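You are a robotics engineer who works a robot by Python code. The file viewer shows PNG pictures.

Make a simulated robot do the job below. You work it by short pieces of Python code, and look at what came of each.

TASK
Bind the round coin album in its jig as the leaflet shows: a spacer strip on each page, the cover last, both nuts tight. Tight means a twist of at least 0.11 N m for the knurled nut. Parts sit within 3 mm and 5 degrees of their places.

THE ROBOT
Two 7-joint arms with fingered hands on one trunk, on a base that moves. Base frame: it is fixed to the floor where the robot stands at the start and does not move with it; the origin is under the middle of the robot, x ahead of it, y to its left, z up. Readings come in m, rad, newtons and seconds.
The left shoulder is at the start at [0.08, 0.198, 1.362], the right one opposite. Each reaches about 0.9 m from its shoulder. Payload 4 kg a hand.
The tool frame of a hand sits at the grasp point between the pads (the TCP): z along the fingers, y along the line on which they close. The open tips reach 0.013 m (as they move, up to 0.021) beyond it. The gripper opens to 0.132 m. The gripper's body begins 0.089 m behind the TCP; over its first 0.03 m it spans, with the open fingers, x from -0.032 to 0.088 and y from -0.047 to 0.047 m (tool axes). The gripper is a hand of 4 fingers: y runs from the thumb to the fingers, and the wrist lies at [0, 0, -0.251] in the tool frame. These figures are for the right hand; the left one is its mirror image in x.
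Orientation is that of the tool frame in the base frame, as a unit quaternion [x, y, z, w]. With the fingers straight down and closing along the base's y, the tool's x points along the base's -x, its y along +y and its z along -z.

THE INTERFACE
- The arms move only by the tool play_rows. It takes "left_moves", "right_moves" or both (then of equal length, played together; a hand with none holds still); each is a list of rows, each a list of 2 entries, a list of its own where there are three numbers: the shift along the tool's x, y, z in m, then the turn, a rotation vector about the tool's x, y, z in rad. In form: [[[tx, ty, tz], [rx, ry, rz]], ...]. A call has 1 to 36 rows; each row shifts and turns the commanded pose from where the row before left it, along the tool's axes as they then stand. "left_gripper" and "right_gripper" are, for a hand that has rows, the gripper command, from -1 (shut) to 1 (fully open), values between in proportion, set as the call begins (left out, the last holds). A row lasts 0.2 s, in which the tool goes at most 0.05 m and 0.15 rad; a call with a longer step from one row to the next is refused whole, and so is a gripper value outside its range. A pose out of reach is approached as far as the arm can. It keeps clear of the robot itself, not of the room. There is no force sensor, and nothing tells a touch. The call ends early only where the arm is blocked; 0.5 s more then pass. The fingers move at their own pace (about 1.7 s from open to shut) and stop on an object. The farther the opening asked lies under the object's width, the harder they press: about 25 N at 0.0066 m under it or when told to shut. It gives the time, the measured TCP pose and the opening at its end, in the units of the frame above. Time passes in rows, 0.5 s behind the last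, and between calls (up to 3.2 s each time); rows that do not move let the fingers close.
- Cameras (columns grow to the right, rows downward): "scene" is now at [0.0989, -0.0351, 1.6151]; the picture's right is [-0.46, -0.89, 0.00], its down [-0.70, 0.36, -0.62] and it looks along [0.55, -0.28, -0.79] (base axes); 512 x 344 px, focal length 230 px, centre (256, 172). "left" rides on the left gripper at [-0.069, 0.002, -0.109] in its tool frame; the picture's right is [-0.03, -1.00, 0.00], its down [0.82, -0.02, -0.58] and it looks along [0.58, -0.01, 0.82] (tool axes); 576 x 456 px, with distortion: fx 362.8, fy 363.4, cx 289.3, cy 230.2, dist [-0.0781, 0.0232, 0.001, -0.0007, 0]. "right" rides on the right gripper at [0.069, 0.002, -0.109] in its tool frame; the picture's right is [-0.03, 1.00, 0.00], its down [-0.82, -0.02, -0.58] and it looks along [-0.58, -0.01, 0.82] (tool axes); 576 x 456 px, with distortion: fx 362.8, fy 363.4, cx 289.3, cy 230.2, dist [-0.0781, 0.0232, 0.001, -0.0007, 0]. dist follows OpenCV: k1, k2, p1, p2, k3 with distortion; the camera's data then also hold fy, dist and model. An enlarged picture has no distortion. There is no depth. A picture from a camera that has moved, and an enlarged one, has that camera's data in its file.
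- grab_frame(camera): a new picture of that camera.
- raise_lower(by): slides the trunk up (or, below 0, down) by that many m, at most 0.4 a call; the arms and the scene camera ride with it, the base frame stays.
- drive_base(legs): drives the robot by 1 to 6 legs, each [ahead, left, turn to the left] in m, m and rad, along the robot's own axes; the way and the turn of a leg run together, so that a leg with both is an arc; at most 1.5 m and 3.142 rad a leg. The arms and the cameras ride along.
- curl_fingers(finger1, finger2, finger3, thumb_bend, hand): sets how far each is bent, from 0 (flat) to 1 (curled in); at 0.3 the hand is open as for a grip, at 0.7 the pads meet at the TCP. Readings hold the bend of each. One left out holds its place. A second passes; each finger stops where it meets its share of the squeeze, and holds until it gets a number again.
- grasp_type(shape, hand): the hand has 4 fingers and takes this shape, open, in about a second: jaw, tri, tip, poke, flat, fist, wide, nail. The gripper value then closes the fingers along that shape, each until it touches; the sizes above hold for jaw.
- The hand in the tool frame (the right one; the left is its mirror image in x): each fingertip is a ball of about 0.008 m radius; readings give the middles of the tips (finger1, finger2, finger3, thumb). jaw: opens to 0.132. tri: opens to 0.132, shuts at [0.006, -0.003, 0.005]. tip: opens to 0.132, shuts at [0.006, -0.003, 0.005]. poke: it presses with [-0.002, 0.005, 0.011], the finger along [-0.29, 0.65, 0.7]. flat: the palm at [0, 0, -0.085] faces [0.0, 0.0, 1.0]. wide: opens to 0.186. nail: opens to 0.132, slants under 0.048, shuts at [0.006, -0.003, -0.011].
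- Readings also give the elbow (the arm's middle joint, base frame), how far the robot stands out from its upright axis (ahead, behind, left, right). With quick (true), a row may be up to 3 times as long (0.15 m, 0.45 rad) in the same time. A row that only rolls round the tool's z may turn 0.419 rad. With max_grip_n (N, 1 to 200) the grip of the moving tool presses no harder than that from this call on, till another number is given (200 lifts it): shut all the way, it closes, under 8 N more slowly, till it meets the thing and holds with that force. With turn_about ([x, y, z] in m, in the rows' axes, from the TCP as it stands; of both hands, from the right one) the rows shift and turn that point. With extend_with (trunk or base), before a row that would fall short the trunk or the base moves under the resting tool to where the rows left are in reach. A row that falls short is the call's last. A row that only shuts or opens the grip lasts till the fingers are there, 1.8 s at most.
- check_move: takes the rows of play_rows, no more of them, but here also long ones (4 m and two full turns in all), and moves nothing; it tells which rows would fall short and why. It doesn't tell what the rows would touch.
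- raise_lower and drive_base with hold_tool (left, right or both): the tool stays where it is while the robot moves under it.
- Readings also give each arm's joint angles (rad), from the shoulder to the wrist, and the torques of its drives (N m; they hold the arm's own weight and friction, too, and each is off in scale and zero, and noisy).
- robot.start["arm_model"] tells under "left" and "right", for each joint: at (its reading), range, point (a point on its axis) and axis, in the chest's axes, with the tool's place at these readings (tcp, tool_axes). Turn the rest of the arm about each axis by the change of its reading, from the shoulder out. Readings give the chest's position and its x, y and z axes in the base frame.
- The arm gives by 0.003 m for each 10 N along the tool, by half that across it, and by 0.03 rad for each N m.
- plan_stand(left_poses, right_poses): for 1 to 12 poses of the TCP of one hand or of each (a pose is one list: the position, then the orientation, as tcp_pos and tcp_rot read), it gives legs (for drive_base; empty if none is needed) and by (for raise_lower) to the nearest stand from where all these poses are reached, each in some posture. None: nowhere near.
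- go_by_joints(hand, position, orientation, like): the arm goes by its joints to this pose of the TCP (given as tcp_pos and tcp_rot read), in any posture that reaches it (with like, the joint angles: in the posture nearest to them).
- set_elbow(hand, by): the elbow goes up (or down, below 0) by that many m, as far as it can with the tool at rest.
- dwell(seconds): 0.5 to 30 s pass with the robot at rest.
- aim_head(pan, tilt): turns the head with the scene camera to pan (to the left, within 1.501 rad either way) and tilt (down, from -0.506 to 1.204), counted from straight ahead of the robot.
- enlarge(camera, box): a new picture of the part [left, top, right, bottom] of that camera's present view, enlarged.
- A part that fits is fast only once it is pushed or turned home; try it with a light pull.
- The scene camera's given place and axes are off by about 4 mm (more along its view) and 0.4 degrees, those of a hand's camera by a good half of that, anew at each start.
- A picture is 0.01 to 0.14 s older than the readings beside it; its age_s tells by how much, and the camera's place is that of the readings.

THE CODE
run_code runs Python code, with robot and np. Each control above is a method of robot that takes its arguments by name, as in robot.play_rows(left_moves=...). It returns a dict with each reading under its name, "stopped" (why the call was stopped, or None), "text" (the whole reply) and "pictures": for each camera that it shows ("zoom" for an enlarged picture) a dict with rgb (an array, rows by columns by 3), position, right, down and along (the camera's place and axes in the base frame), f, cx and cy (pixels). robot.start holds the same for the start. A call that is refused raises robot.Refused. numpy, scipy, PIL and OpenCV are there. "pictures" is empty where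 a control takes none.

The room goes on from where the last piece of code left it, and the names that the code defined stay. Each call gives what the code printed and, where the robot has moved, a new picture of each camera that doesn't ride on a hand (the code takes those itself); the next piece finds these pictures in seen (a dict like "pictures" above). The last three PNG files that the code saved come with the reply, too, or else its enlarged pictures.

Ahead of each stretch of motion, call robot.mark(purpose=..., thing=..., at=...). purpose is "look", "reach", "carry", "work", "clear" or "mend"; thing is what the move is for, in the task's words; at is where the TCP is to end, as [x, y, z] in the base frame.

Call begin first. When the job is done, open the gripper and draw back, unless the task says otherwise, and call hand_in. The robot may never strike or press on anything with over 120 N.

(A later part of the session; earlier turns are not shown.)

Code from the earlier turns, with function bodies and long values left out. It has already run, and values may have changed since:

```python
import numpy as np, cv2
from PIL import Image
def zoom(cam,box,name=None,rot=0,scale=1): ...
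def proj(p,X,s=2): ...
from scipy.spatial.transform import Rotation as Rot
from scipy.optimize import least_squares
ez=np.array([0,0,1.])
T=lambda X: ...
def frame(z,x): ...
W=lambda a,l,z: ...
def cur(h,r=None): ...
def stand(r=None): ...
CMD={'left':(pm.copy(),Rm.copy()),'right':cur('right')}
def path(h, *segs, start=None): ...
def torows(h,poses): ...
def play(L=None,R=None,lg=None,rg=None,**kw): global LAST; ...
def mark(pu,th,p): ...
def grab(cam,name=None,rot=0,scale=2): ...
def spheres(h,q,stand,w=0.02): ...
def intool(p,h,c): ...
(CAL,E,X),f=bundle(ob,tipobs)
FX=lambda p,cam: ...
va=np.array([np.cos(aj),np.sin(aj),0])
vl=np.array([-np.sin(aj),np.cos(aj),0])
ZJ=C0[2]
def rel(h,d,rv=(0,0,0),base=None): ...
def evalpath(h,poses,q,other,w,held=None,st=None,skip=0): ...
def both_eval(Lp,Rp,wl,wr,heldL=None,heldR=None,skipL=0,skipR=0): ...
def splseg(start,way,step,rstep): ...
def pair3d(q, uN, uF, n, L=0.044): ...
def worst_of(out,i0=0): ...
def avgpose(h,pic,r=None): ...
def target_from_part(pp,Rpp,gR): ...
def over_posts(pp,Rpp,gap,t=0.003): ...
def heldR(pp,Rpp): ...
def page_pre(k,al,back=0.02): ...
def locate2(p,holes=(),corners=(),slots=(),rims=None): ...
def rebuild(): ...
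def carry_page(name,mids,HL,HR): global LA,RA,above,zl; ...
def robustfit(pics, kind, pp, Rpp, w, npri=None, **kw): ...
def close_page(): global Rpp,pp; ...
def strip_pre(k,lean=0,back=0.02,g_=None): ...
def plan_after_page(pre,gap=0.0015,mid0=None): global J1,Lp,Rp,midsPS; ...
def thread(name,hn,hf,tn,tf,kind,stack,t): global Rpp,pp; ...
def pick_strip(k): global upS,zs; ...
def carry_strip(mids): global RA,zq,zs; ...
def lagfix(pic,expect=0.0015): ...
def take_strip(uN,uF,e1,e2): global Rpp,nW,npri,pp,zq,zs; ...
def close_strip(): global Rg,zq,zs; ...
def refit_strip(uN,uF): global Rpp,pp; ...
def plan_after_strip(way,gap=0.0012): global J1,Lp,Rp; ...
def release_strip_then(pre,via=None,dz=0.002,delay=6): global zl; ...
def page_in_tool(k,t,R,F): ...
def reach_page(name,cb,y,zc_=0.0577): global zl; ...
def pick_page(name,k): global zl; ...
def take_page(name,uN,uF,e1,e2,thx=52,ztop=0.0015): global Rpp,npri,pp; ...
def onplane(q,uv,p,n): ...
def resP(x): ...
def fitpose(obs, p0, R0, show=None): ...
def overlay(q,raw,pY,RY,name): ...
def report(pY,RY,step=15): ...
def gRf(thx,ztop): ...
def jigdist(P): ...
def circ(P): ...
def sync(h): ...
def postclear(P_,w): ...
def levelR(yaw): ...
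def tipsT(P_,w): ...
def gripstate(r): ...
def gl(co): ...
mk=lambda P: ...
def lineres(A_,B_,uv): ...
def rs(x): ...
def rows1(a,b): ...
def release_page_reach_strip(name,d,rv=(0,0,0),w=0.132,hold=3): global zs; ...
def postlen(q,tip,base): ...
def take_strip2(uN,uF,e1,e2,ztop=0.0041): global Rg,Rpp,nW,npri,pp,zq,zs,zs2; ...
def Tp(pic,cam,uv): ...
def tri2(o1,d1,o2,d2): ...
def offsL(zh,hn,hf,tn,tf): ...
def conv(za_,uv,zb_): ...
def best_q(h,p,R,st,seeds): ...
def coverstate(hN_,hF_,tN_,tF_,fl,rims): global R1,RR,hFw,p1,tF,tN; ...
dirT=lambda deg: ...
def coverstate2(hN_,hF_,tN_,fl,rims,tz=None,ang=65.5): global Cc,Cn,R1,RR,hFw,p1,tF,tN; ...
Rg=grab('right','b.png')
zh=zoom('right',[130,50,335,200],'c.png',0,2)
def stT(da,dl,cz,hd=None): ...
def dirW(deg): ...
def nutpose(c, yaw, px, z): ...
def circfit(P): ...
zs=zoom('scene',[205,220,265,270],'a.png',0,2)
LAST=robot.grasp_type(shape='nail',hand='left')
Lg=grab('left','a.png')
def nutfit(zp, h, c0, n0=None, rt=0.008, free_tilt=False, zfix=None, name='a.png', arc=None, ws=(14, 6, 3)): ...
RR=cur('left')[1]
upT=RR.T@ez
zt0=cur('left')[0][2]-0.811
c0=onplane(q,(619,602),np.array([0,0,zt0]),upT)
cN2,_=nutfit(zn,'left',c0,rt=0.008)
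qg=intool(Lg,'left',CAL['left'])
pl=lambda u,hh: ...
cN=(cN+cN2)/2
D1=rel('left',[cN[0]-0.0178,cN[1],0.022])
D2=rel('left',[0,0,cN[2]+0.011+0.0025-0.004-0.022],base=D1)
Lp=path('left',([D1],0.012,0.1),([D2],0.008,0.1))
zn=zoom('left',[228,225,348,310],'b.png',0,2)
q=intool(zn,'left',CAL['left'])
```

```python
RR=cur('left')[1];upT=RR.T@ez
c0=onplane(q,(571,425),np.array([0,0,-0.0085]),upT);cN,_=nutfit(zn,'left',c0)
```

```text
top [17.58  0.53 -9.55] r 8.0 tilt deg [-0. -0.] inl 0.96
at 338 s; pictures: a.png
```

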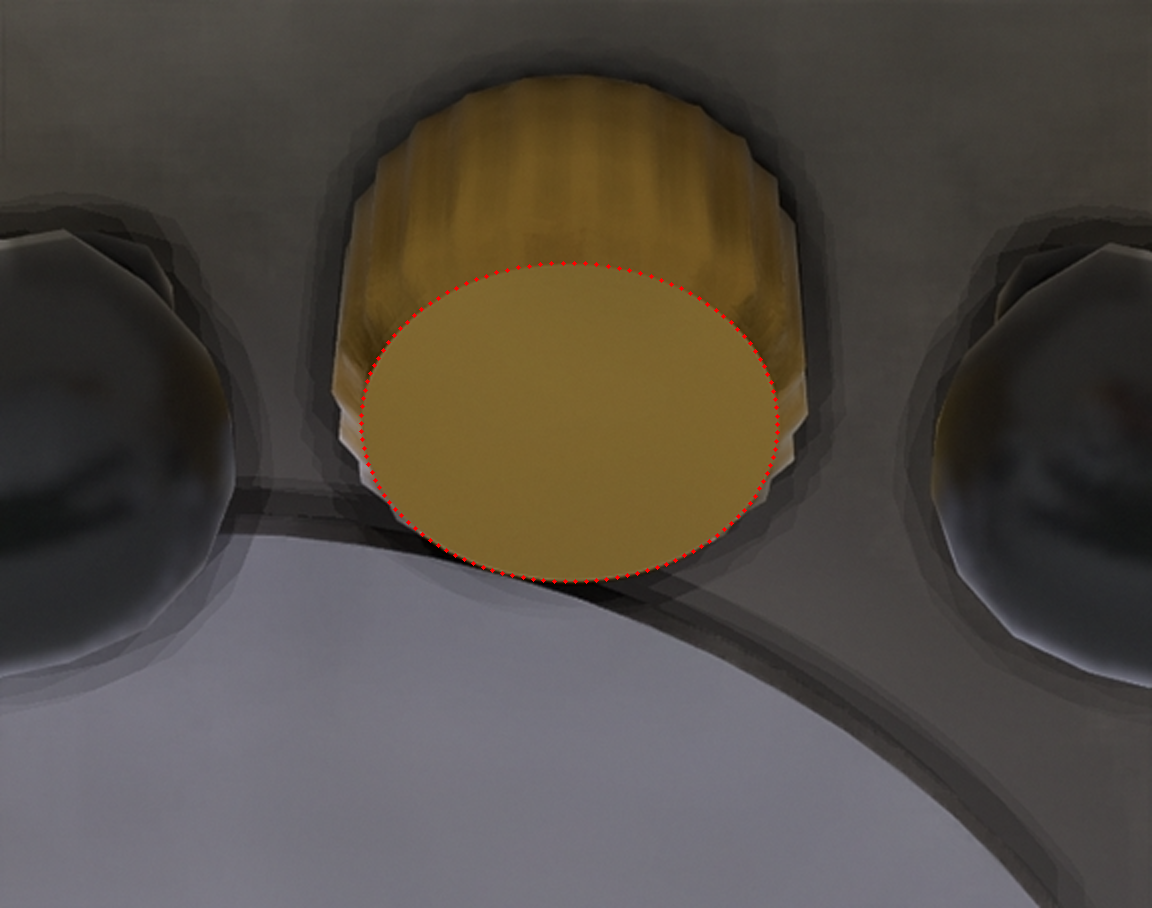

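```python
D3=rel('left',[-0.0003,0.0005,0.0049])
mark('reach','knurled nut',D3[0]);r=play(path('left',([D3],0.0025,0.1)));print(LAST['left_fingertips'])
zn=zoom('left',[228,225,348,310],'b.png',0,2);cN,_=nutfit(zn,'left',cN-[0,0,0.004],name=None)
assert abs(cN[0]-0.018)<0.001 and cN[2]<-0.012
r=play([CMD['left']]*5,lg=-1,max_grip_n=5);print(LAST['left_fingertips'])
zn=zoom('left',[228,225,348,310],'b.png',0,2);cN,_=nutfit(zn,'left',cN,free_tilt=True)
```

```text
left T [ 0.2619 -0.0041  0.7972] err mm [ 0.2 -1.2  1.7] deg [-0.16 -0.2  -0.02] w 0.0263 q [-0.164, 0.627, 0.202, 0.579, 0.513, -1.684, -1.065]
t 339.3 chest [0.2207, -0.0781, 1.3573]
[[-0.0175, 0.0206, -0.0113], [0.0186, 0.0204, -0.011], [0.0178, -0.0211, -0.0115], [-0.0192, -0.0217, -0.0108]]
top [ 16.46   0.03 -13.49] r 8.0 tilt deg [-0. -0.] inl 0.95
Traceback (most recent call last):
  File "code266", line 4, in <module>
    assert abs(cN[0]-0.018)<0.001 and cN[2]<-0.012
           ^^^^^^^^^^^^^^^^^^^^^^^^^^^^^^^^^^^^^^^
AssertionError
at 339 s; pictures: scene, b.png
```

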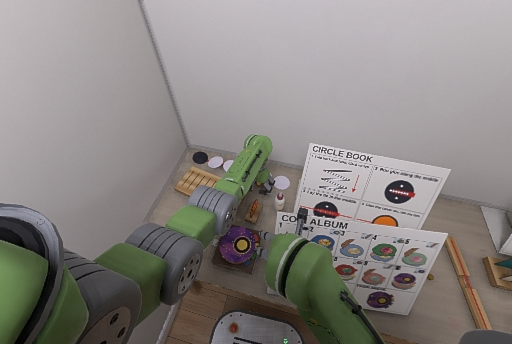

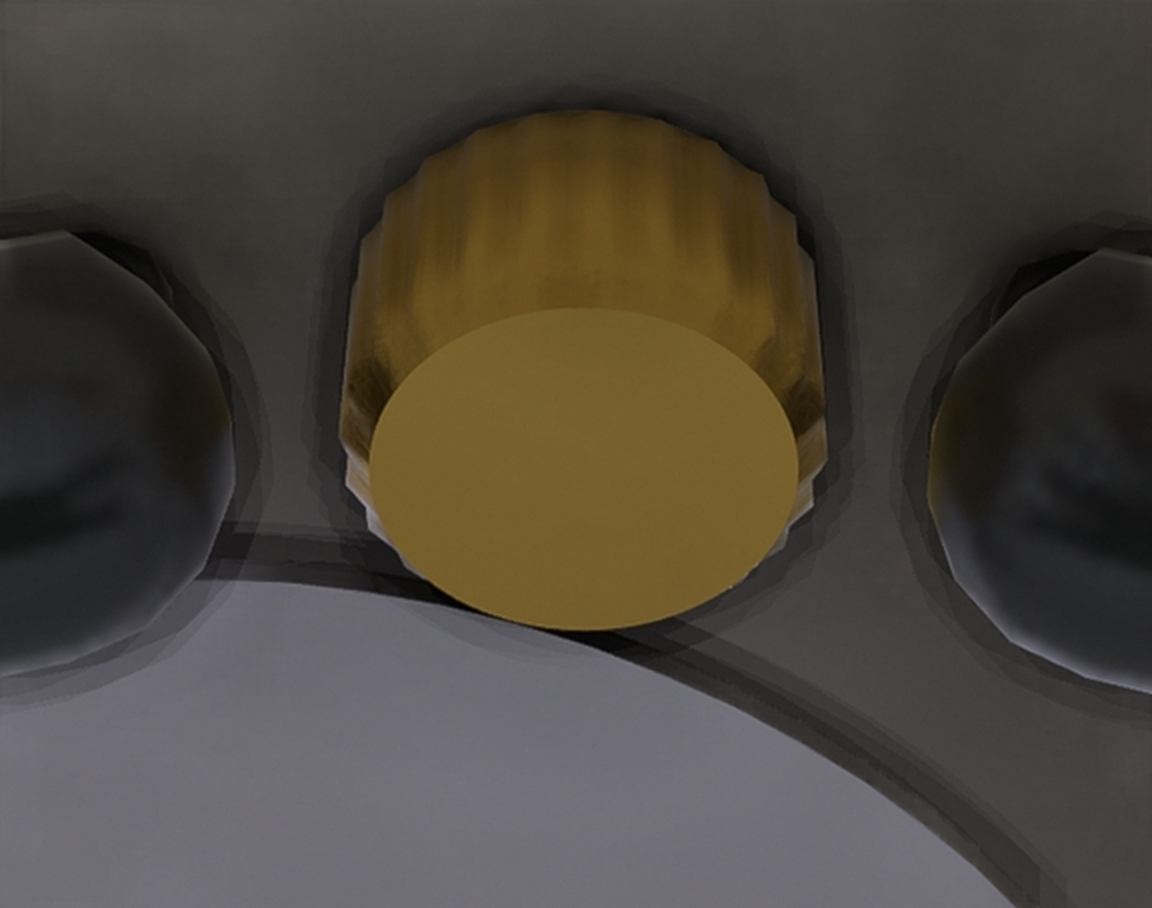

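```python
zn=zoom('left',[228,225,348,310],'b.png',0,2);cN,_=nutfit(zn,'left',cN,name=None);cN2,_=nutfit(zn,'left',cN,free_tilt=True,name=None)
```

```text
top [ 16.49   0.04 -13.45] r 8.0 tilt deg [-0. -0.] inl 0.96
top [ 16.4    0.04 -13.56] r 8.0 tilt deg [-0.  -0.2] inl 0.97
at 339 s; pictures: b.png
```

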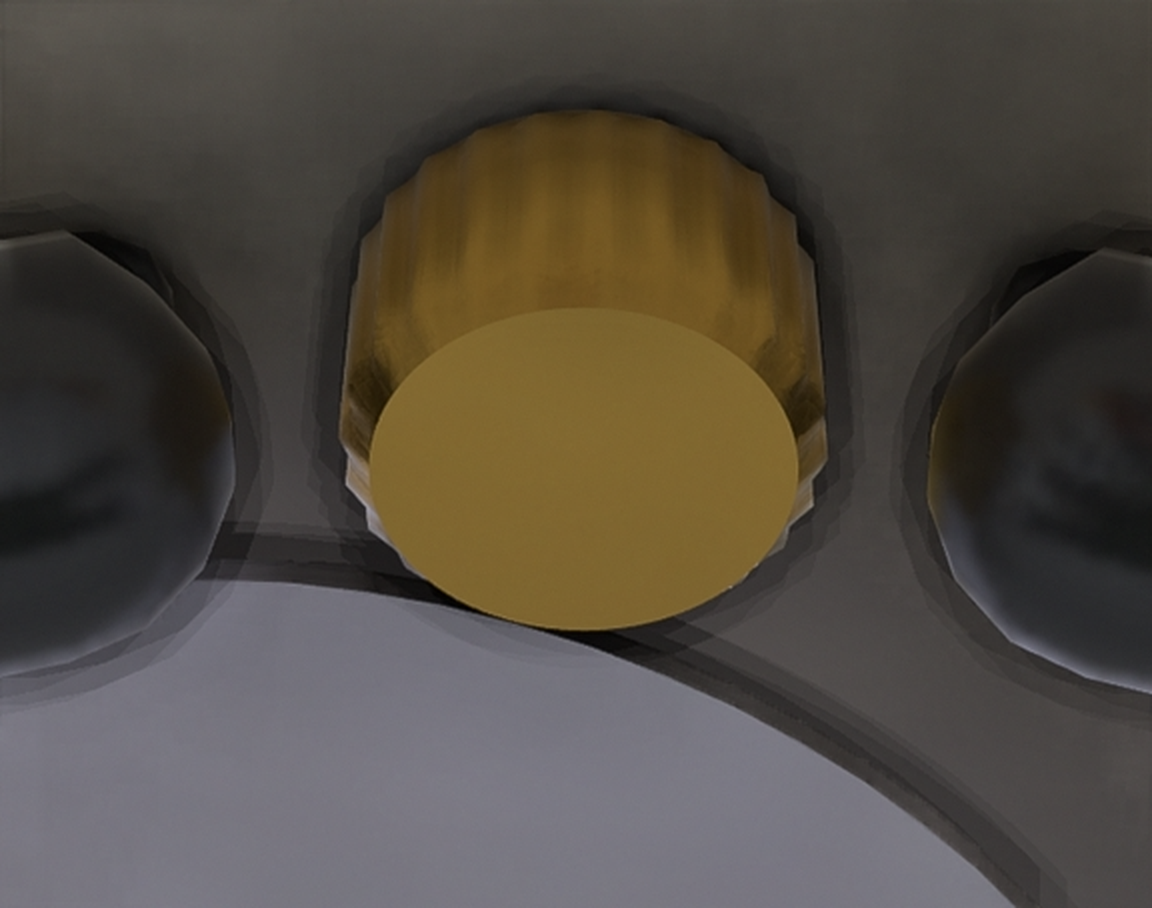

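```python
D4=rel('left',[-0.0017,0,-0.0002])
mark('reach','knurled nut',D4[0]);r=play([D4]);print(LAST['left_fingertips'])
zn=zoom('left',[228,225,348,310],'b.png',0,2);cN,_=nutfit(zn,'left',cN+[0.001,0,0],name=None,ws=(20,8,3))
if abs(cN[0]-0.018)<0.0008 and cN[2]<-0.0125:
    r=play([CMD['left']]*5,lg=-1,max_grip_n=5);print(LAST['left_fingertips'])
    zn=zoom('left',[228,225,348,310],'b.png',0,2);cN,_=nutfit(zn,'left',cN,free_tilt=True)
```

```text
left T [ 0.2613 -0.0039  0.7969] err mm [ 1.2 -1.5  1.2] deg [-0.16 -0.2  -0.02] w 0.0271 q [-0.164, 0.609, 0.215, 0.593, 0.518, -1.695, -1.061]
t 340.0 chest [0.2212, -0.0782, 1.3572]
[[-0.0175, 0.0206, -0.0113], [0.0186, 0.0204, -0.011], [0.0178, -0.0211, -0.0115], [-0.0192, -0.0217, -0.0108]]
top [ 18.07  -0.05 -13.48] r 8.0 tilt deg [-0. -0.] inl 0.94
left T [ 0.261  -0.004   0.7967] err mm [ 0.8 -1.5  1. ] deg [-0.25 -0.06 -0.02] w 0.0069 q [-0.164, 0.607, 0.215, 0.593, 0.518, -1.695, -1.061]
t 341.5 chest [0.221, -0.0782, 1.3573]
[[-0.0182, 0.0055, -0.0115], [0.018, 0.0167, -0.0103], [0.0183, -0.0162, -0.0109], [-0.0177, -0.0077, -0.0108]]
top [ 18.37  -0.19 -13.94] r 8.0 tilt deg [-0.2 -0.4] inl 0.95
at 341 s; pictures: scene, b.png, a.png
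```

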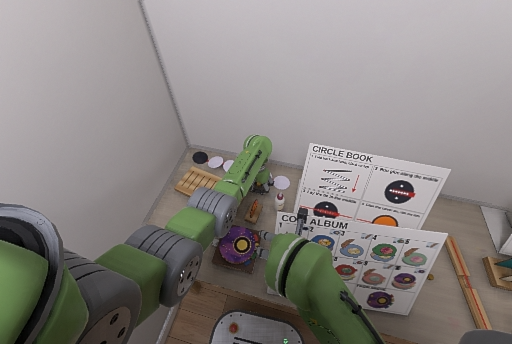

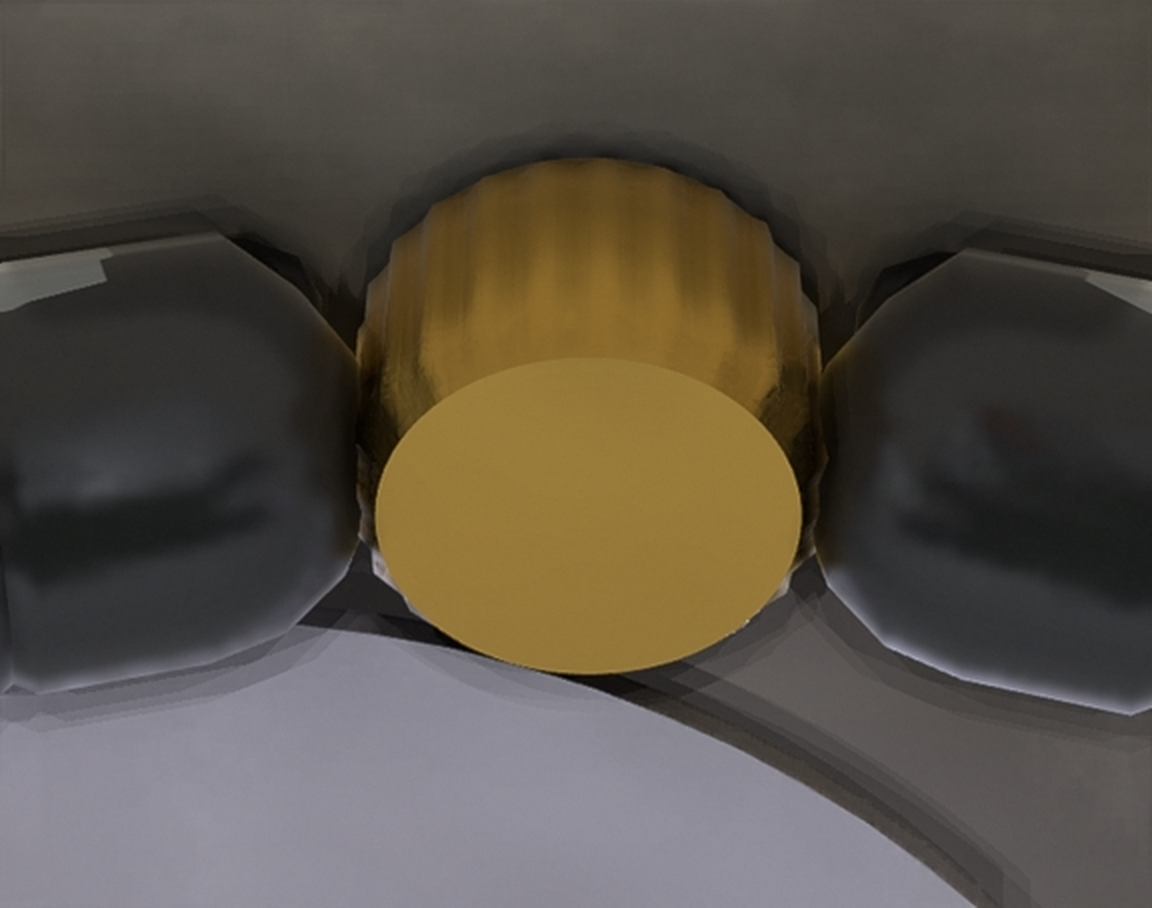

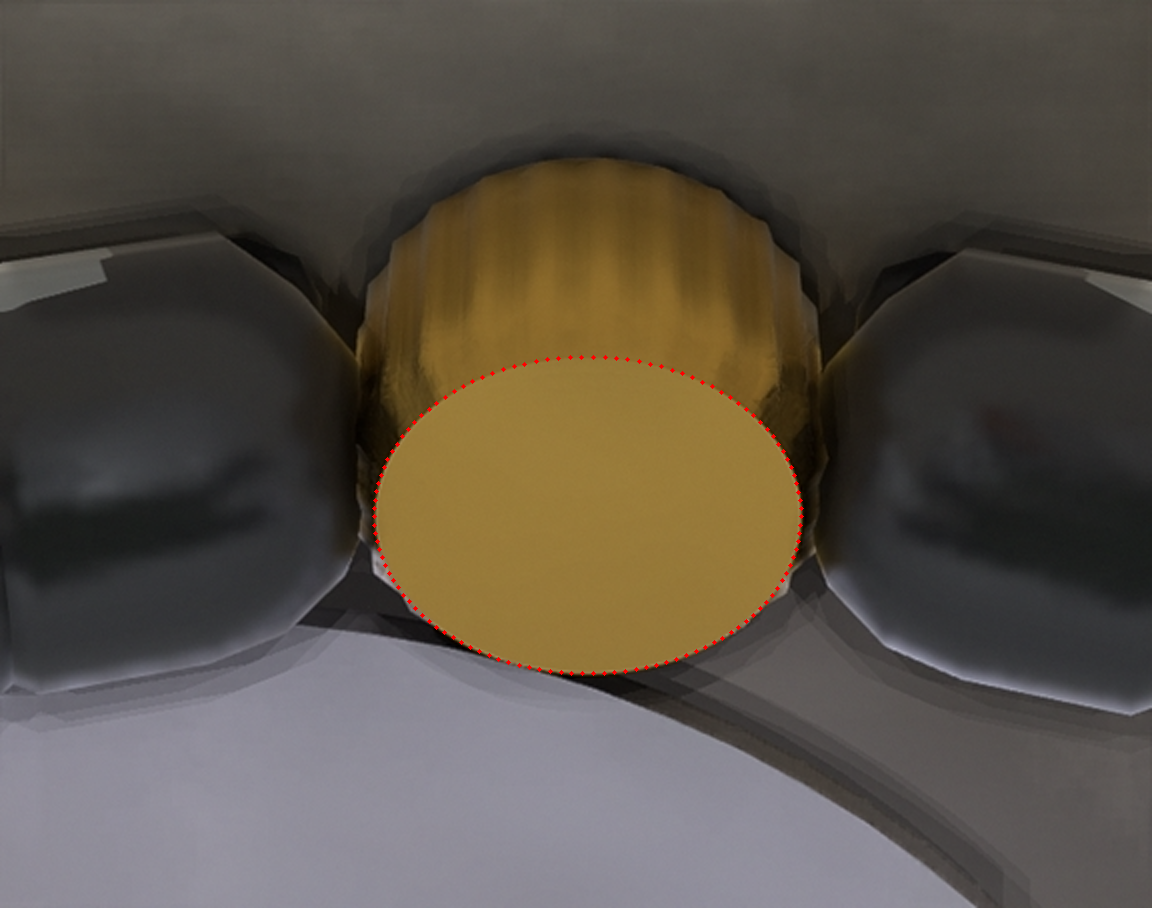

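```python
def blobs(pic,rel_=0.62,amin=4,amax=6000):
    im=np.asarray(pic['rgb']).astype(np.float32);g=im[...,1];k=int(max(15,pic['f']/363*19))|1
    th=cv2.morphologyEx(g,cv2.MORPH_TOPHAT,cv2.getStructuringElement(cv2.MORPH_ELLIPSE,(k,k)))
    n,lab,stt,_=cv2.connectedComponentsWithStats((th>0.38*g+6).astype(np.uint8));out=[]
    for i in range(1,n):
        x,y,w,h,a=stt[i]
        if not amin<=a<=amax or max(w,h)>2.2*min(w,h) or a<0.55*w*h or x<2 or y<2 or x+w>g.shape[1]-2 or y+h>g.shape[0]-2:continue
        m=lab==i;c=im[m].mean(0);ring=cv2.dilate(m.astype(np.uint8),np.ones((7,7),np.uint8)).astype(bool)&~cv2.dilate(m.astype(np.uint8),np.ones((3,3),np.uint8)).astype(bool);b=im[ring].mean(0)
        if c[2]<0.75*c[0] or b[1]>0.8*b[2]:continue
        ys,xs=np.nonzero(m);wt=th[m];out.append(((xs@wt/wt.sum()+0.5)*2-0.5,(ys@wt/wt.sum()+0.5)*2-0.5))
    return np.array(out)
qh=intool(zh,'right',CAL['right']);qg=intool(Rg,'right',CAL['right']);up_=avgpose('right',Rg)[1].T@ez
tNr,tFr=pair3d(qh,(122,573),(829,297),up_);e1=(tFr-tNr)/0.044;e2=np.cross(up_,e1);o_=tNr-0.0068*up_
Bs=blobs(Rg);STAR=np.array([[(x-o_)@e1,(x-o_)@e2,0] for x in [onplane(qg,u,o_,up_) for u in Bs]]);print(len(STAR));print(np.round(STAR[:,:2]*1e3,1).tolist())
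def starfit(pic,q,o0,R0,show=None,tol=(25,8),free=False):
    # album frame (origin: near post at the cover's top) in the frame of q
    B=blobs(pic);x=np.zeros(6)
    F=lambda x:(o0+x[:3],R0@Rot.from_rotvec(x[3:]).as_matrix())
    for t in tol:
        o,R=F(x);U=proj(q,o+STAR@R.T);D=np.linalg.norm(U[:,None]-B[None],axis=2);j=D.argmin(1);ok=(D.min(1)<t*pic['f']/363)&(D.argmin(0)[j]==np.arange(len(U)))
        def res(x):o,R=F(x);return np.r_[(proj(q,o+STAR[ok]@R.T)-B[j[ok]]).ravel()/(0.7*max(1,pic['f']/500)),x[3:5]/(0.03 if free else 0.003),x[:3]/0.01,x[5]/0.03]
        f=least_squares(res,x,x_scale=[.001]*3+[.01]*3,loss='soft_l1');x=f.x
    o,R=F(x);print('stars',int(ok.sum()),'rms',round(float(np.sqrt((f.fun[:-6]**2).mean())),2) if ok.any() else None,'corr mm',np.round(x[:3]*1e3,1),'deg',np.round(np.degrees(x[3:]),2))
    if show:
        im=cv2.resize(np.asarray(pic['rgb']).astype(np.uint8),None,fx=2,fy=2,interpolation=cv2.INTER_CUBIC)
        for u in proj(q,o+np.vstack([STAR,[[0,0,0.0068],[0.044,0,0.0068]]])@R.T):
            if abs(u).max()<3000:cv2.circle(im,(int(u[0]),int(u[1])),2,(255,0,0),-1)
        Image.fromarray(im).save(show)
    return o,R,(ok,B[j[ok]])
qs=FX(zs,'scene');tNs,tFs=[onplane(qs,u,0.8537*ez,ez) for u in[(347,359),(415,190)]];e1=(tFs-tNs)/np.linalg.norm(tFs-tNs)
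oA,RA_,_=starfit(zs,qs,tNs-0.0068*ez,np.stack([e1,np.cross(ez,e1),ez],1),'a.png',tol=(3,2),free=True);print(T(oA),np.degrees(np.arctan2(RA_[:,0]@vl,RA_[:,0]@va)))
```

```text
21
[[51.8, 1.4], [34.5, -1.8], [69.3, -28.3], [2.3, -5.4], [-2.2, -8.8], [24.8, -20.1], [61.5, -38.3], [-9.9, -12.4], [-12.8, -11.9], [-0.4, -19.9], [68.9, -48.2], [75.6, -65.7], [61.1, -71.6], [-14.4, -43.5], [50.2, -72.6], [57.3, -78.1], [-3.8, -53.7], [49.1, -80.0], [-8.4, -59.7], [-0.0, -62.5], [9.1, -77.1]]
stars 10 rms 1.02 corr mm [-0.3 -0.8 -4.2] deg [0.82 0.32 0.04]
[-0.0198  0.042   0.8427] -3.259645247490182
at 341 s; pictures: a.png
```

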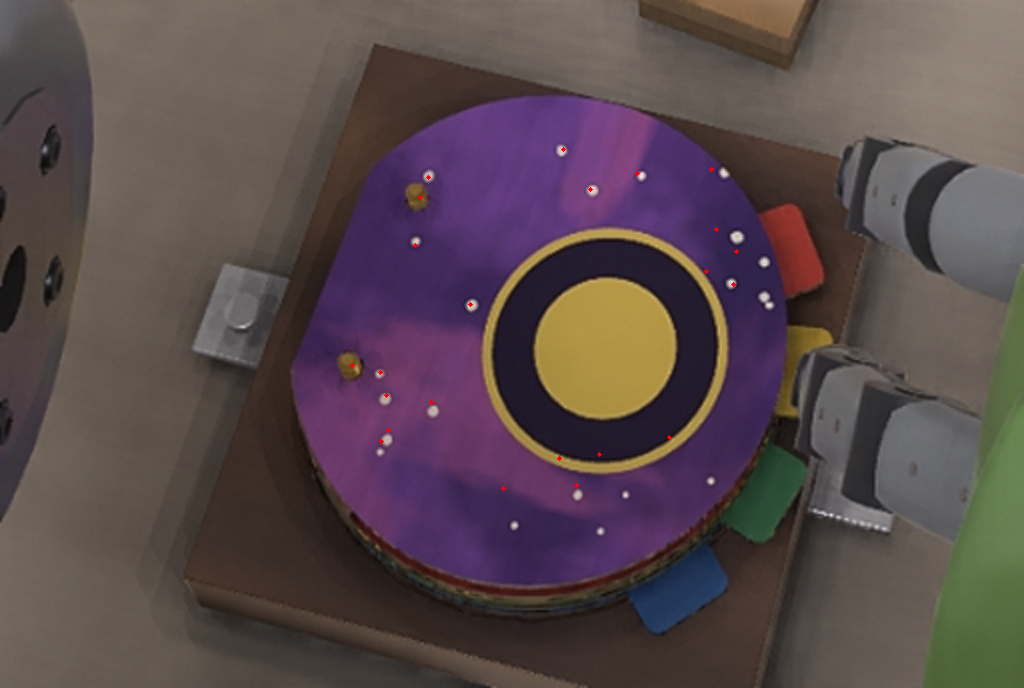

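```python
qh=FX(zh,'right');qg=FX(Rg,'right')
def mapfrom(n):
    tNr,tFr=pair3d(qh,(122,573),(829,297),n);e1=(tFr-tNr)/0.044;e2=np.cross(n,e1);o_=tNr-0.0068*n
    return np.array([[(x-o_)@e1,(x-o_)@e2,0] for x in [onplane(qg,u,o_,n) for u in Bs]])
STAR=mapfrom(ez);e1=(tFs-tNs)/np.linalg.norm(tFs-tNs)
oA,RA_,_=starfit(zs,qs,tNs-0.0068*ez,np.stack([e1,np.cross(ez,e1),ez],1),'a.png',tol=(3,2),free=True);print(T(oA),np.degrees(np.arctan2(RA_[:,0]@vl,RA_[:,0]@va)))
print(np.round(STAR[:,:2]*1e3,1).tolist())
Bz=blobs(zs);Pz=np.array([onplane(qs,u,tNs-0.0068*ez,ez) for u in Bz])-(tNs-0.0068*ez);Pz=np.c_[Pz@e1,Pz@np.cross(ez,e1)]
j=np.linalg.norm(STAR[:,None,:2]-Pz[None],axis=2).argmin(1);print(np.round((Pz[j]-STAR[:,:2])*1e3,1).tolist())
```

```text
stars 16 rms 0.12 corr mm [-1.2 -0.6  3.8] deg [ 0.54 -0.13 -0.01]
[-0.0208  0.042   0.8507] -3.3053083891622563
[[50.4, -0.0], [33.7, -3.2], [66.7, -29.3], [0.8, -6.9], [-4.4, -10.5], [23.1, -22.0], [59.3, -40.2], [-13.2, -14.5], [-16.3, -13.9], [-3.6, -22.4], [66.5, -50.6], [73.4, -69.8], [58.8, -78.0], [-22.4, -50.0], [47.4, -80.2], [54.9, -86.2], [-11.4, -61.7], [46.0, -89.5], [-17.5, -69.5], [-8.0, -72.3], [1.1, -90.1]]
[[0.4, -0.1], [0.4, -0.1], [0.4, -0.2], [0.2, -0.2], [0.2, -0.2], [0.3, -0.2], [0.3, -0.3], [0.1, -0.2], [0.1, -0.3], [0.2, -0.2], [0.3, -0.3], [0.4, -0.5], [0.3, -0.6], [-0.2, -0.5], [0.1, -0.7], [0.2, -0.8], [-11.2, 11.2], [1.5, 8.6], [-5.1, 19.0], [-14.7, 21.8], [-23.7, 39.6]]
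at 341 s; pictures: a.png
```

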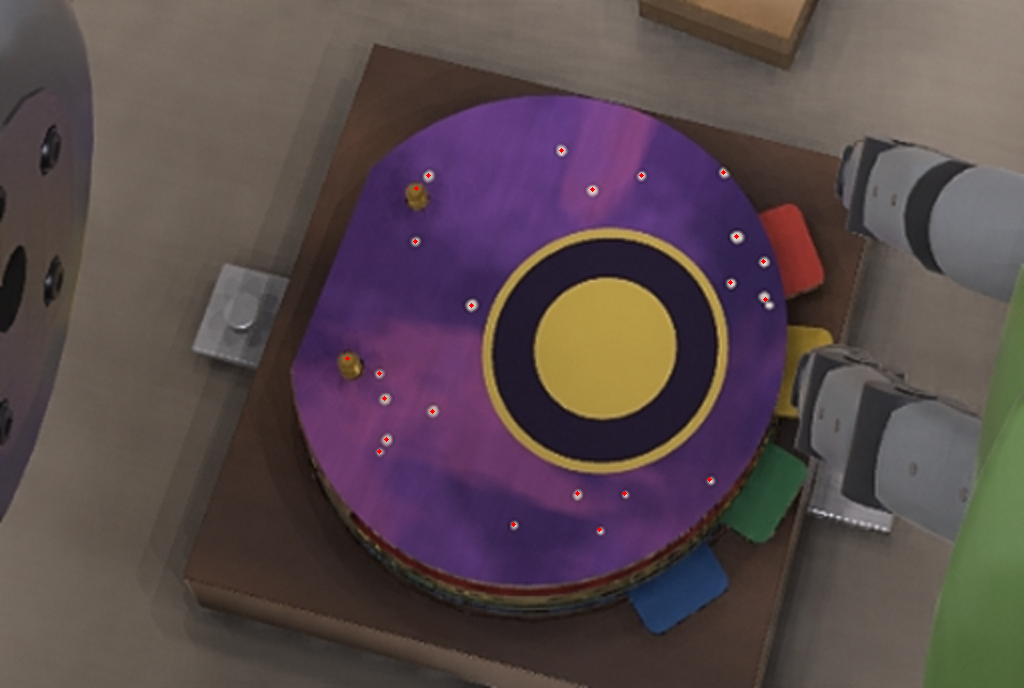

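```python
J=[onplane(qs,u,ZJ*ez,ez) for u in[(376,45),(186,578),(868,160)]];print([T(x) for x in J])
ej=(J[0]-J[1])/np.linalg.norm(J[0]-J[1]);print('jig edge deg',np.degrees(np.arctan2(ej@vl,ej@va)),'len',np.linalg.norm(J[0]-J[1]))
cj=(J[0]+J[1])/2-0.0695*np.cross(ez,ej)
for t_ in(tNs,tFs):print('post in jig',np.round([(t_-cj)@ej,(t_-cj)@np.cross(ez,ej)],4))
zs3=zoom('scene',[205,215,265,275],'a.png',0,2)
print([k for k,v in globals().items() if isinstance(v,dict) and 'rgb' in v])
```

```text
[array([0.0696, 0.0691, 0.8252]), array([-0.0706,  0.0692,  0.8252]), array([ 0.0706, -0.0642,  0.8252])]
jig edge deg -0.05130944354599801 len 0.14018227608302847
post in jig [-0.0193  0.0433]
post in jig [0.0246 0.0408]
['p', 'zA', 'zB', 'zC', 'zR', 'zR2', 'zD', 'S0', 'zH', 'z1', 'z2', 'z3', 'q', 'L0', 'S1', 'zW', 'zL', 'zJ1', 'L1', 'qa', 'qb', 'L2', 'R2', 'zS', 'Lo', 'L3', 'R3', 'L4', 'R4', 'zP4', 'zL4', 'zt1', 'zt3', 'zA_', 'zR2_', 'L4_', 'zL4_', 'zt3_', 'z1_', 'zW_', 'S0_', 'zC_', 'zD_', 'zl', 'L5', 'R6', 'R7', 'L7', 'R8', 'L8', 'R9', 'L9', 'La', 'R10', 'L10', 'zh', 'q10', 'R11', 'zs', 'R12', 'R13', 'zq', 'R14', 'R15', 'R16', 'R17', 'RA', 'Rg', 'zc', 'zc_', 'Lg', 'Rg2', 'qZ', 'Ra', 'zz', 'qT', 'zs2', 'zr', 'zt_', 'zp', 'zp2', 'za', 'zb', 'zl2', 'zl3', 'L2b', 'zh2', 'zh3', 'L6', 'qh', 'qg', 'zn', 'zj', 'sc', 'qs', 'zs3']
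at 341 s; pictures: a.png
```

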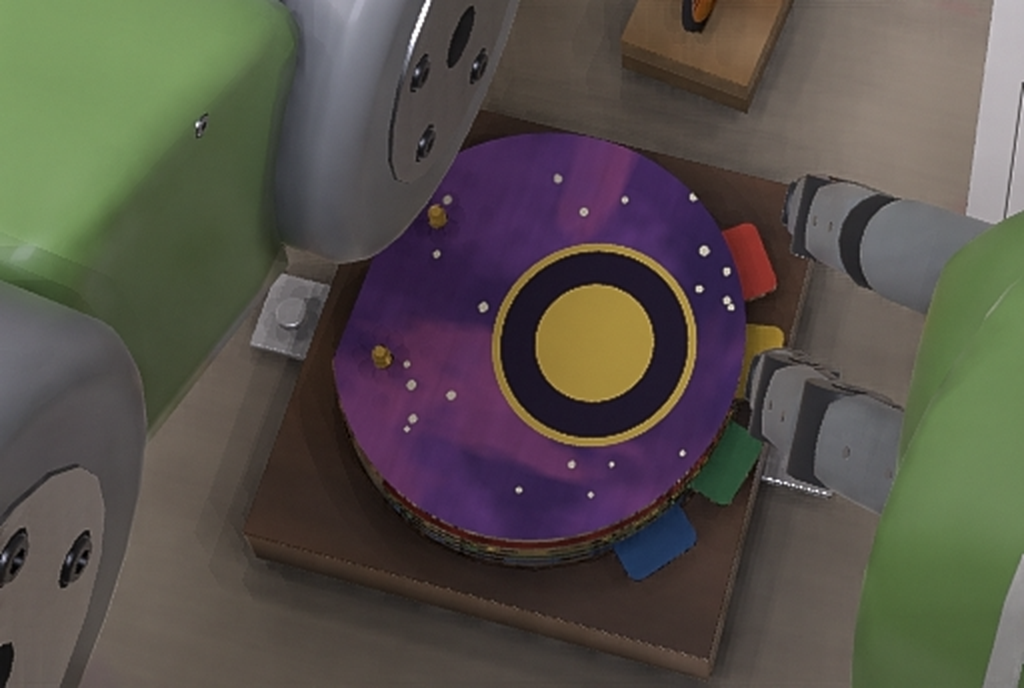

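```python
def sheet(names,fn,cols=3,wd=560):
    ims=[Image.fromarray(np.asarray(globals()[n]['rgb']).astype(np.uint8)) for n in names];ims=[i.resize((wd,int(wd*0.72))) for i in ims]
    S=Image.new('RGB',(wd*cols,int(wd*0.72)*((len(ims)+cols-1)//cols)))
    for k,i in enumerate(ims):S.paste(i,((k%cols)*wd,(k//cols)*int(wd*0.72)))
    S.save(fn)
sheet(['zA','zB','zC','zJ1','zP4','zt1','R4','R6','R7'],'a.png')
```

```text
at 341 s; pictures: a.png
```

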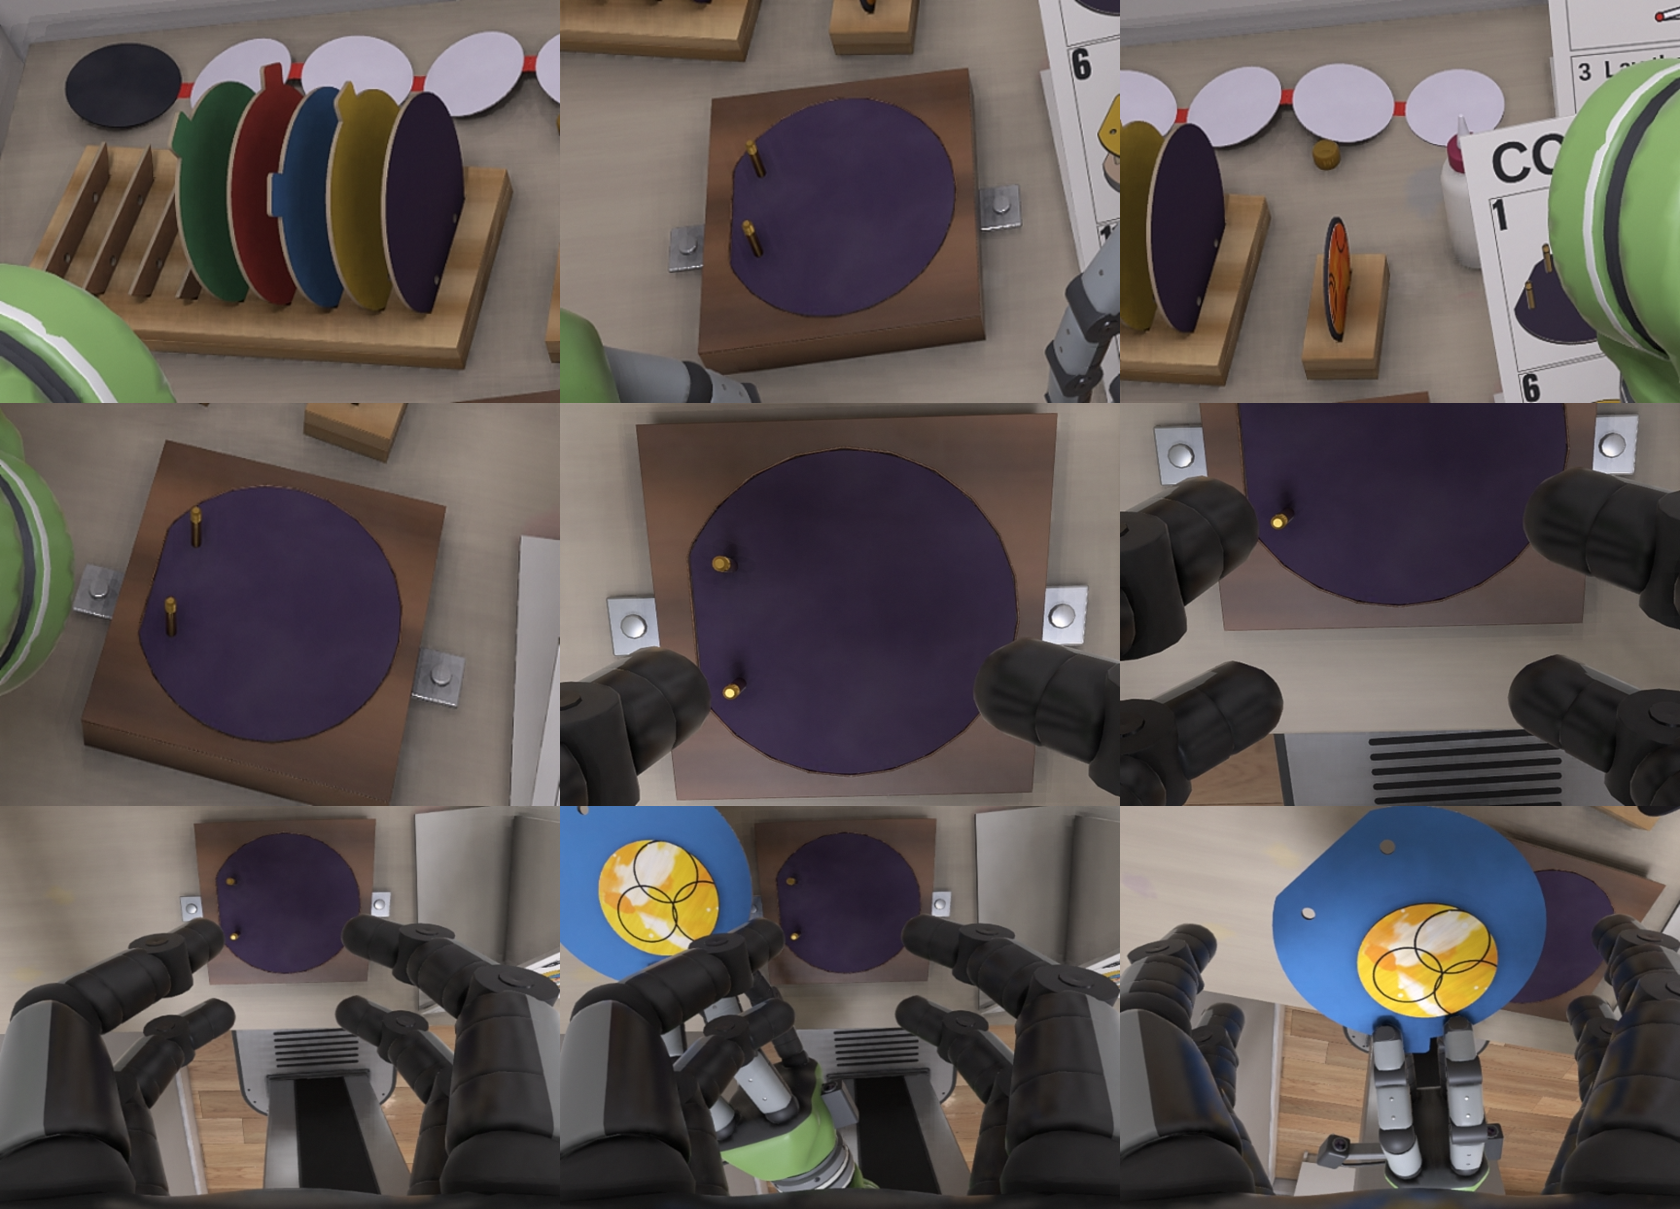

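```python
PN=W(-0.0198,0.0428,0.8537);PF=W(0.0242,0.0403,0.8537)
def yawof(R): return np.degrees(np.arctan2(R[:,0]@vl,R[:,0]@va))
n0=CMD['left'][0]+CMD['left'][1]@[0.018,0,0]
La_=[(CMD['left'][0]+0.008*k*ez-0.0007*k*va,CMD['left'][1]) for k in(1,2,3)]
HP=nutpose(PN,125,0.018,0.8687)
way=[nutpose(W(0.262,0.005,0),0,0.018,0.865),nutpose(W(0.19,0.045,0),28,0.018,0.91),nutpose(W(0.08,0.06,0),75,0.018,0.915),nutpose(W(-0.005,0.046,0),116,0.018,0.89),HP]
Lp=La_+splseg(La_[-1],way,0.024,0.13)
out=both_eval(Lp,[CMD['right']]*len(Lp),0.03,0.132)
for (a,b,ql,qr),P_ in zip(out,Lp): print(T(P_[0]),round(yawof(P_[1])),{k:round(float(v),3) for k,v in a.items() if v<0.03},np.round(ql[4:],2))
print(robot.check_move(left_moves=torows('left',Lp))['text'][:200].split('\n')[0])
# the stroke
S_=[nutpose(PN,y,0.018,0.846) for y in np.arange(125,-131,-15)];qq=out[-1][2];SR=spheres('right',LAST['right_joint angles'],stand(),0.132)
for P_ in S_:
    w_,qq=evalpath('left',[P_],qq,SR,0.03);print(round(yawof(P_[1])),{k:round(float(v),3) for k,v in w_.items() if v<0.04},np.round(qq,2))
```

```text
[ 0.259  -0.0029  0.8037] -7 {'table': -0.006, 'rack': 0.003, 'book': 0.007} [ 0.53 -1.73 -1.04]
[ 0.2583 -0.0029  0.8117] -7 {'table': -0.001, 'rack': 0.003, 'book': 0.007} [ 0.55 -1.77 -1.03]
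[ 0.2576 -0.0029  0.8197] -7 {'table': 0.007, 'rack': 0.003, 'book': 0.009} [ 0.57 -1.81 -1.01]
[0.2519 0.0005 0.8417] -4 {'table': 0.029, 'rack': 0.006, 'book': 0.027} [ 0.62 -1.93 -0.9 ]
[0.2447 0.0046 0.8632] 0 {'rack': 0.026} [ 0.68 -2.03 -0.79]
[0.2338 0.0104 0.8825] 4 {} [ 0.74 -2.14 -0.66]
[0.2182 0.0182 0.8972] 11 {} [ 0.79 -2.23 -0.5 ]
[0.1998 0.0265 0.9055] 18 {} [ 0.84 -2.29 -0.35]
[0.1816 0.0339 0.9091] 25 {} [ 0.86 -2.33 -0.21]
[0.1641 0.0397 0.911 ] 32 {} [ 0.88 -2.36 -0.08]
[0.1476 0.0436 0.9123] 39 {} [ 0.89 -2.38  0.05]
[0.132  0.0459 0.9132] 46 {'col': 0.026} [ 0.9  -2.39  0.17]
[0.1172 0.0466 0.9138] 54 {'col': 0.021} [ 0.9  -2.39  0.3 ]
[0.1029 0.0461 0.9143] 61 {'col': 0.019} [ 0.9  -2.39  0.43]
[0.089  0.0447 0.9146] 68 {'col': 0.02} [ 0.9  -2.38  0.55]
[0.0753 0.0426 0.915 ] 75 {'col': 0.02} [ 0.89 -2.37  0.68]
[0.0617 0.0403 0.9154] 82 {'col': 0.021} [ 0.88 -2.36  0.81]
[0.0482 0.0379 0.915 ] 89 {'col': 0.022} [ 0.87 -2.35  0.93]
[0.0351 0.0355 0.9129] 96 {'col': 0.022} [ 0.86 -2.32  1.05]
[0.0226 0.0332 0.9079] 104 {'col': 0.023} [ 0.83 -2.29  1.16]
[0.0109 0.0311 0.8993] 111 {'col': 0.024} [ 0.8  -2.24  1.27]
[0.0003 0.0294 0.886 ] 118 {'jig': 0.022, 'col': 0.024} [ 0.77 -2.18  1.36]
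[-0.0095  0.0281  0.8687] 125 {'jig': 0.01, 'col': 0.025} [ 0.72 -2.11  1.45]
every row is in reach
125 {'table': 0.033, 'jig': 0.002, 'col': 0.025} [-0.17 -0.89  1.25  1.3   0.68 -2.03  1.41]
110 {'table': 0.033, 'jig': 0.003, 'col': 0.026} [-0.18 -0.89  1.22  1.34  0.69 -2.05  1.17]
95 {'table': 0.033, 'jig': -0.004, 'col': 0.026} [-0.18 -0.89  1.19  1.38  0.7  -2.06  0.92]
80 {'table': 0.033, 'jig': -0.005, 'col': 0.026} [-0.18 -0.89  1.15  1.42  0.7  -2.08  0.67]
65 {'table': 0.033, 'jig': 0.001, 'col': 0.026} [-0.18 -0.89  1.12  1.46  0.71 -2.09  0.41]
50 {'table': 0.033, 'jig': 0.006, 'col': 0.026} [-0.17 -0.88  1.08  1.5   0.72 -2.1   0.15]
35 {'table': 0.033, 'jig': 0.008, 'col': 0.025} [-0.16 -0.87  1.05  1.54  0.73 -2.12 -0.12]
20 {'table': 0.033, 'jig': 0.008, 'col': 0.023} [-0.14 -0.86  1.01  1.57  0.74 -2.14 -0.39]
5 {'table': 0.033, 'jig': 0.008, 'col': 0.022} [-0.13 -0.84  0.97  1.6   0.75 -2.15 -0.66]
-10 {'table': 0.033, 'jig': 0.008, 'col': 0.021} [-0.11 -0.82  0.94  1.63  0.76 -2.17 -0.93]
-25 {'table': 0.033, 'jig': 0.008, 'col': 0.019} [-0.09 -0.79  0.9   1.65  0.77 -2.19 -1.2 ]
-40 {'table': 0.033, 'jig': 0.008, 'col': 0.018} [-0.07 -0.76  0.86  1.67  0.78 -2.21 -1.46]
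-55 {'table': 0.033, 'jig': 0.007, 'col': 0.017} [-0.06 -0.73  0.83  1.68  0.8  -2.23 -1.72]
-70 {'table': 0.033, 'jig': 0.002, 'col': 0.016} [-0.05 -0.7   0.79  1.7   0.81 -2.25 -1.98]
-85 {'table': 0.033, 'jig': -0.004, 'col': 0.016} [-0.04 -0.66  0.76  1.71  0.82 -2.27 -2.23]
-100 {'table': 0.033, 'jig': -0.005, 'col': 0.016} [-0.04 -0.62  0.73  1.71  0.84 -2.29 -2.48]
-115 {'table': 0.033, 'jig': 0.001, 'col': 0.017} [-0.05 -0.59  0.69  1.72  0.85 -2.31 -2.73]
-130 {'table': 0.033, 'jig': 0.001, 'col': 0.017} [-0.06 -0.56  0.66  1.74  0.86 -2.33 -2.97]
at 341 s; pictures: scene
```

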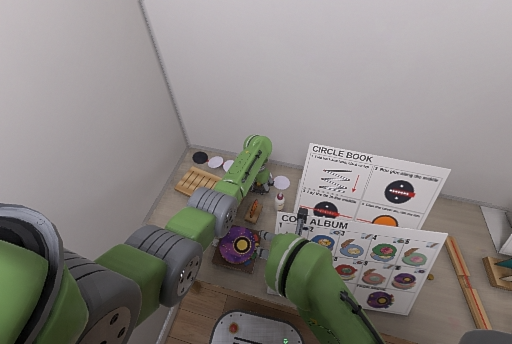

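```python
mark('carry','knurled nut',HP[0]);r=play(Lp[:3]);print(LAST['left_fingertips'])
zn=zoom('left',[228,225,348,310],'b.png',0,2);c1,n1=nutfit(zn,'left',cN,free_tilt=True,name='a.png')
if np.linalg.norm(c1-cN)<0.0012 and not r['stopped']:
    r=play(Lp[3:]);print(LAST['left_fingertips'])
    zn=zoom('left',[228,190,348,310],'b.png',0,2);c1,n1=nutfit(zn,'left',c1,free_tilt=True,name='a.png');Lg=grab('left','c.png')
```

```text
left T [ 0.2573 -0.0035  0.8199] err mm [-0.5 -0.5  0.2] deg [-0.25 -0.06 -0.02] w 0.0056 q [-0.164, 0.525, 0.321, 0.661, 0.574, -1.819, -1.005]
t 342.6 chest [0.2234, -0.0783, 1.3577]
[[-0.0186, 0.0056, -0.0123], [0.018, 0.0147, -0.011], [0.0179, -0.0154, -0.0119], [-0.0177, -0.0077, -0.0108]]
top [ 18.36  -0.26 -14.28] r 8.0 tilt deg [-0.6  1.8] inl 0.94
left T [-0.0099  0.0294  0.8704] err mm [0.  1.4 1.7] deg [ 0.    0.   -0.47] w 0.0055 q [-0.164, -0.932, 1.328, 1.326, 0.737, -2.133, 1.457]
t 347.6 chest [0.2205, -0.078, 1.351]
[[-0.0186, 0.0056, -0.0123], [0.018, 0.0147, -0.011], [0.0179, -0.0154, -0.0119], [-0.0177, -0.0077, -0.0108]]
top [ 18.34  -0.24 -14.13] r 8.0 tilt deg [-0.1  1.7] inl 0.95
at 348 s; pictures: scene, b.png, a.png, c.png
```

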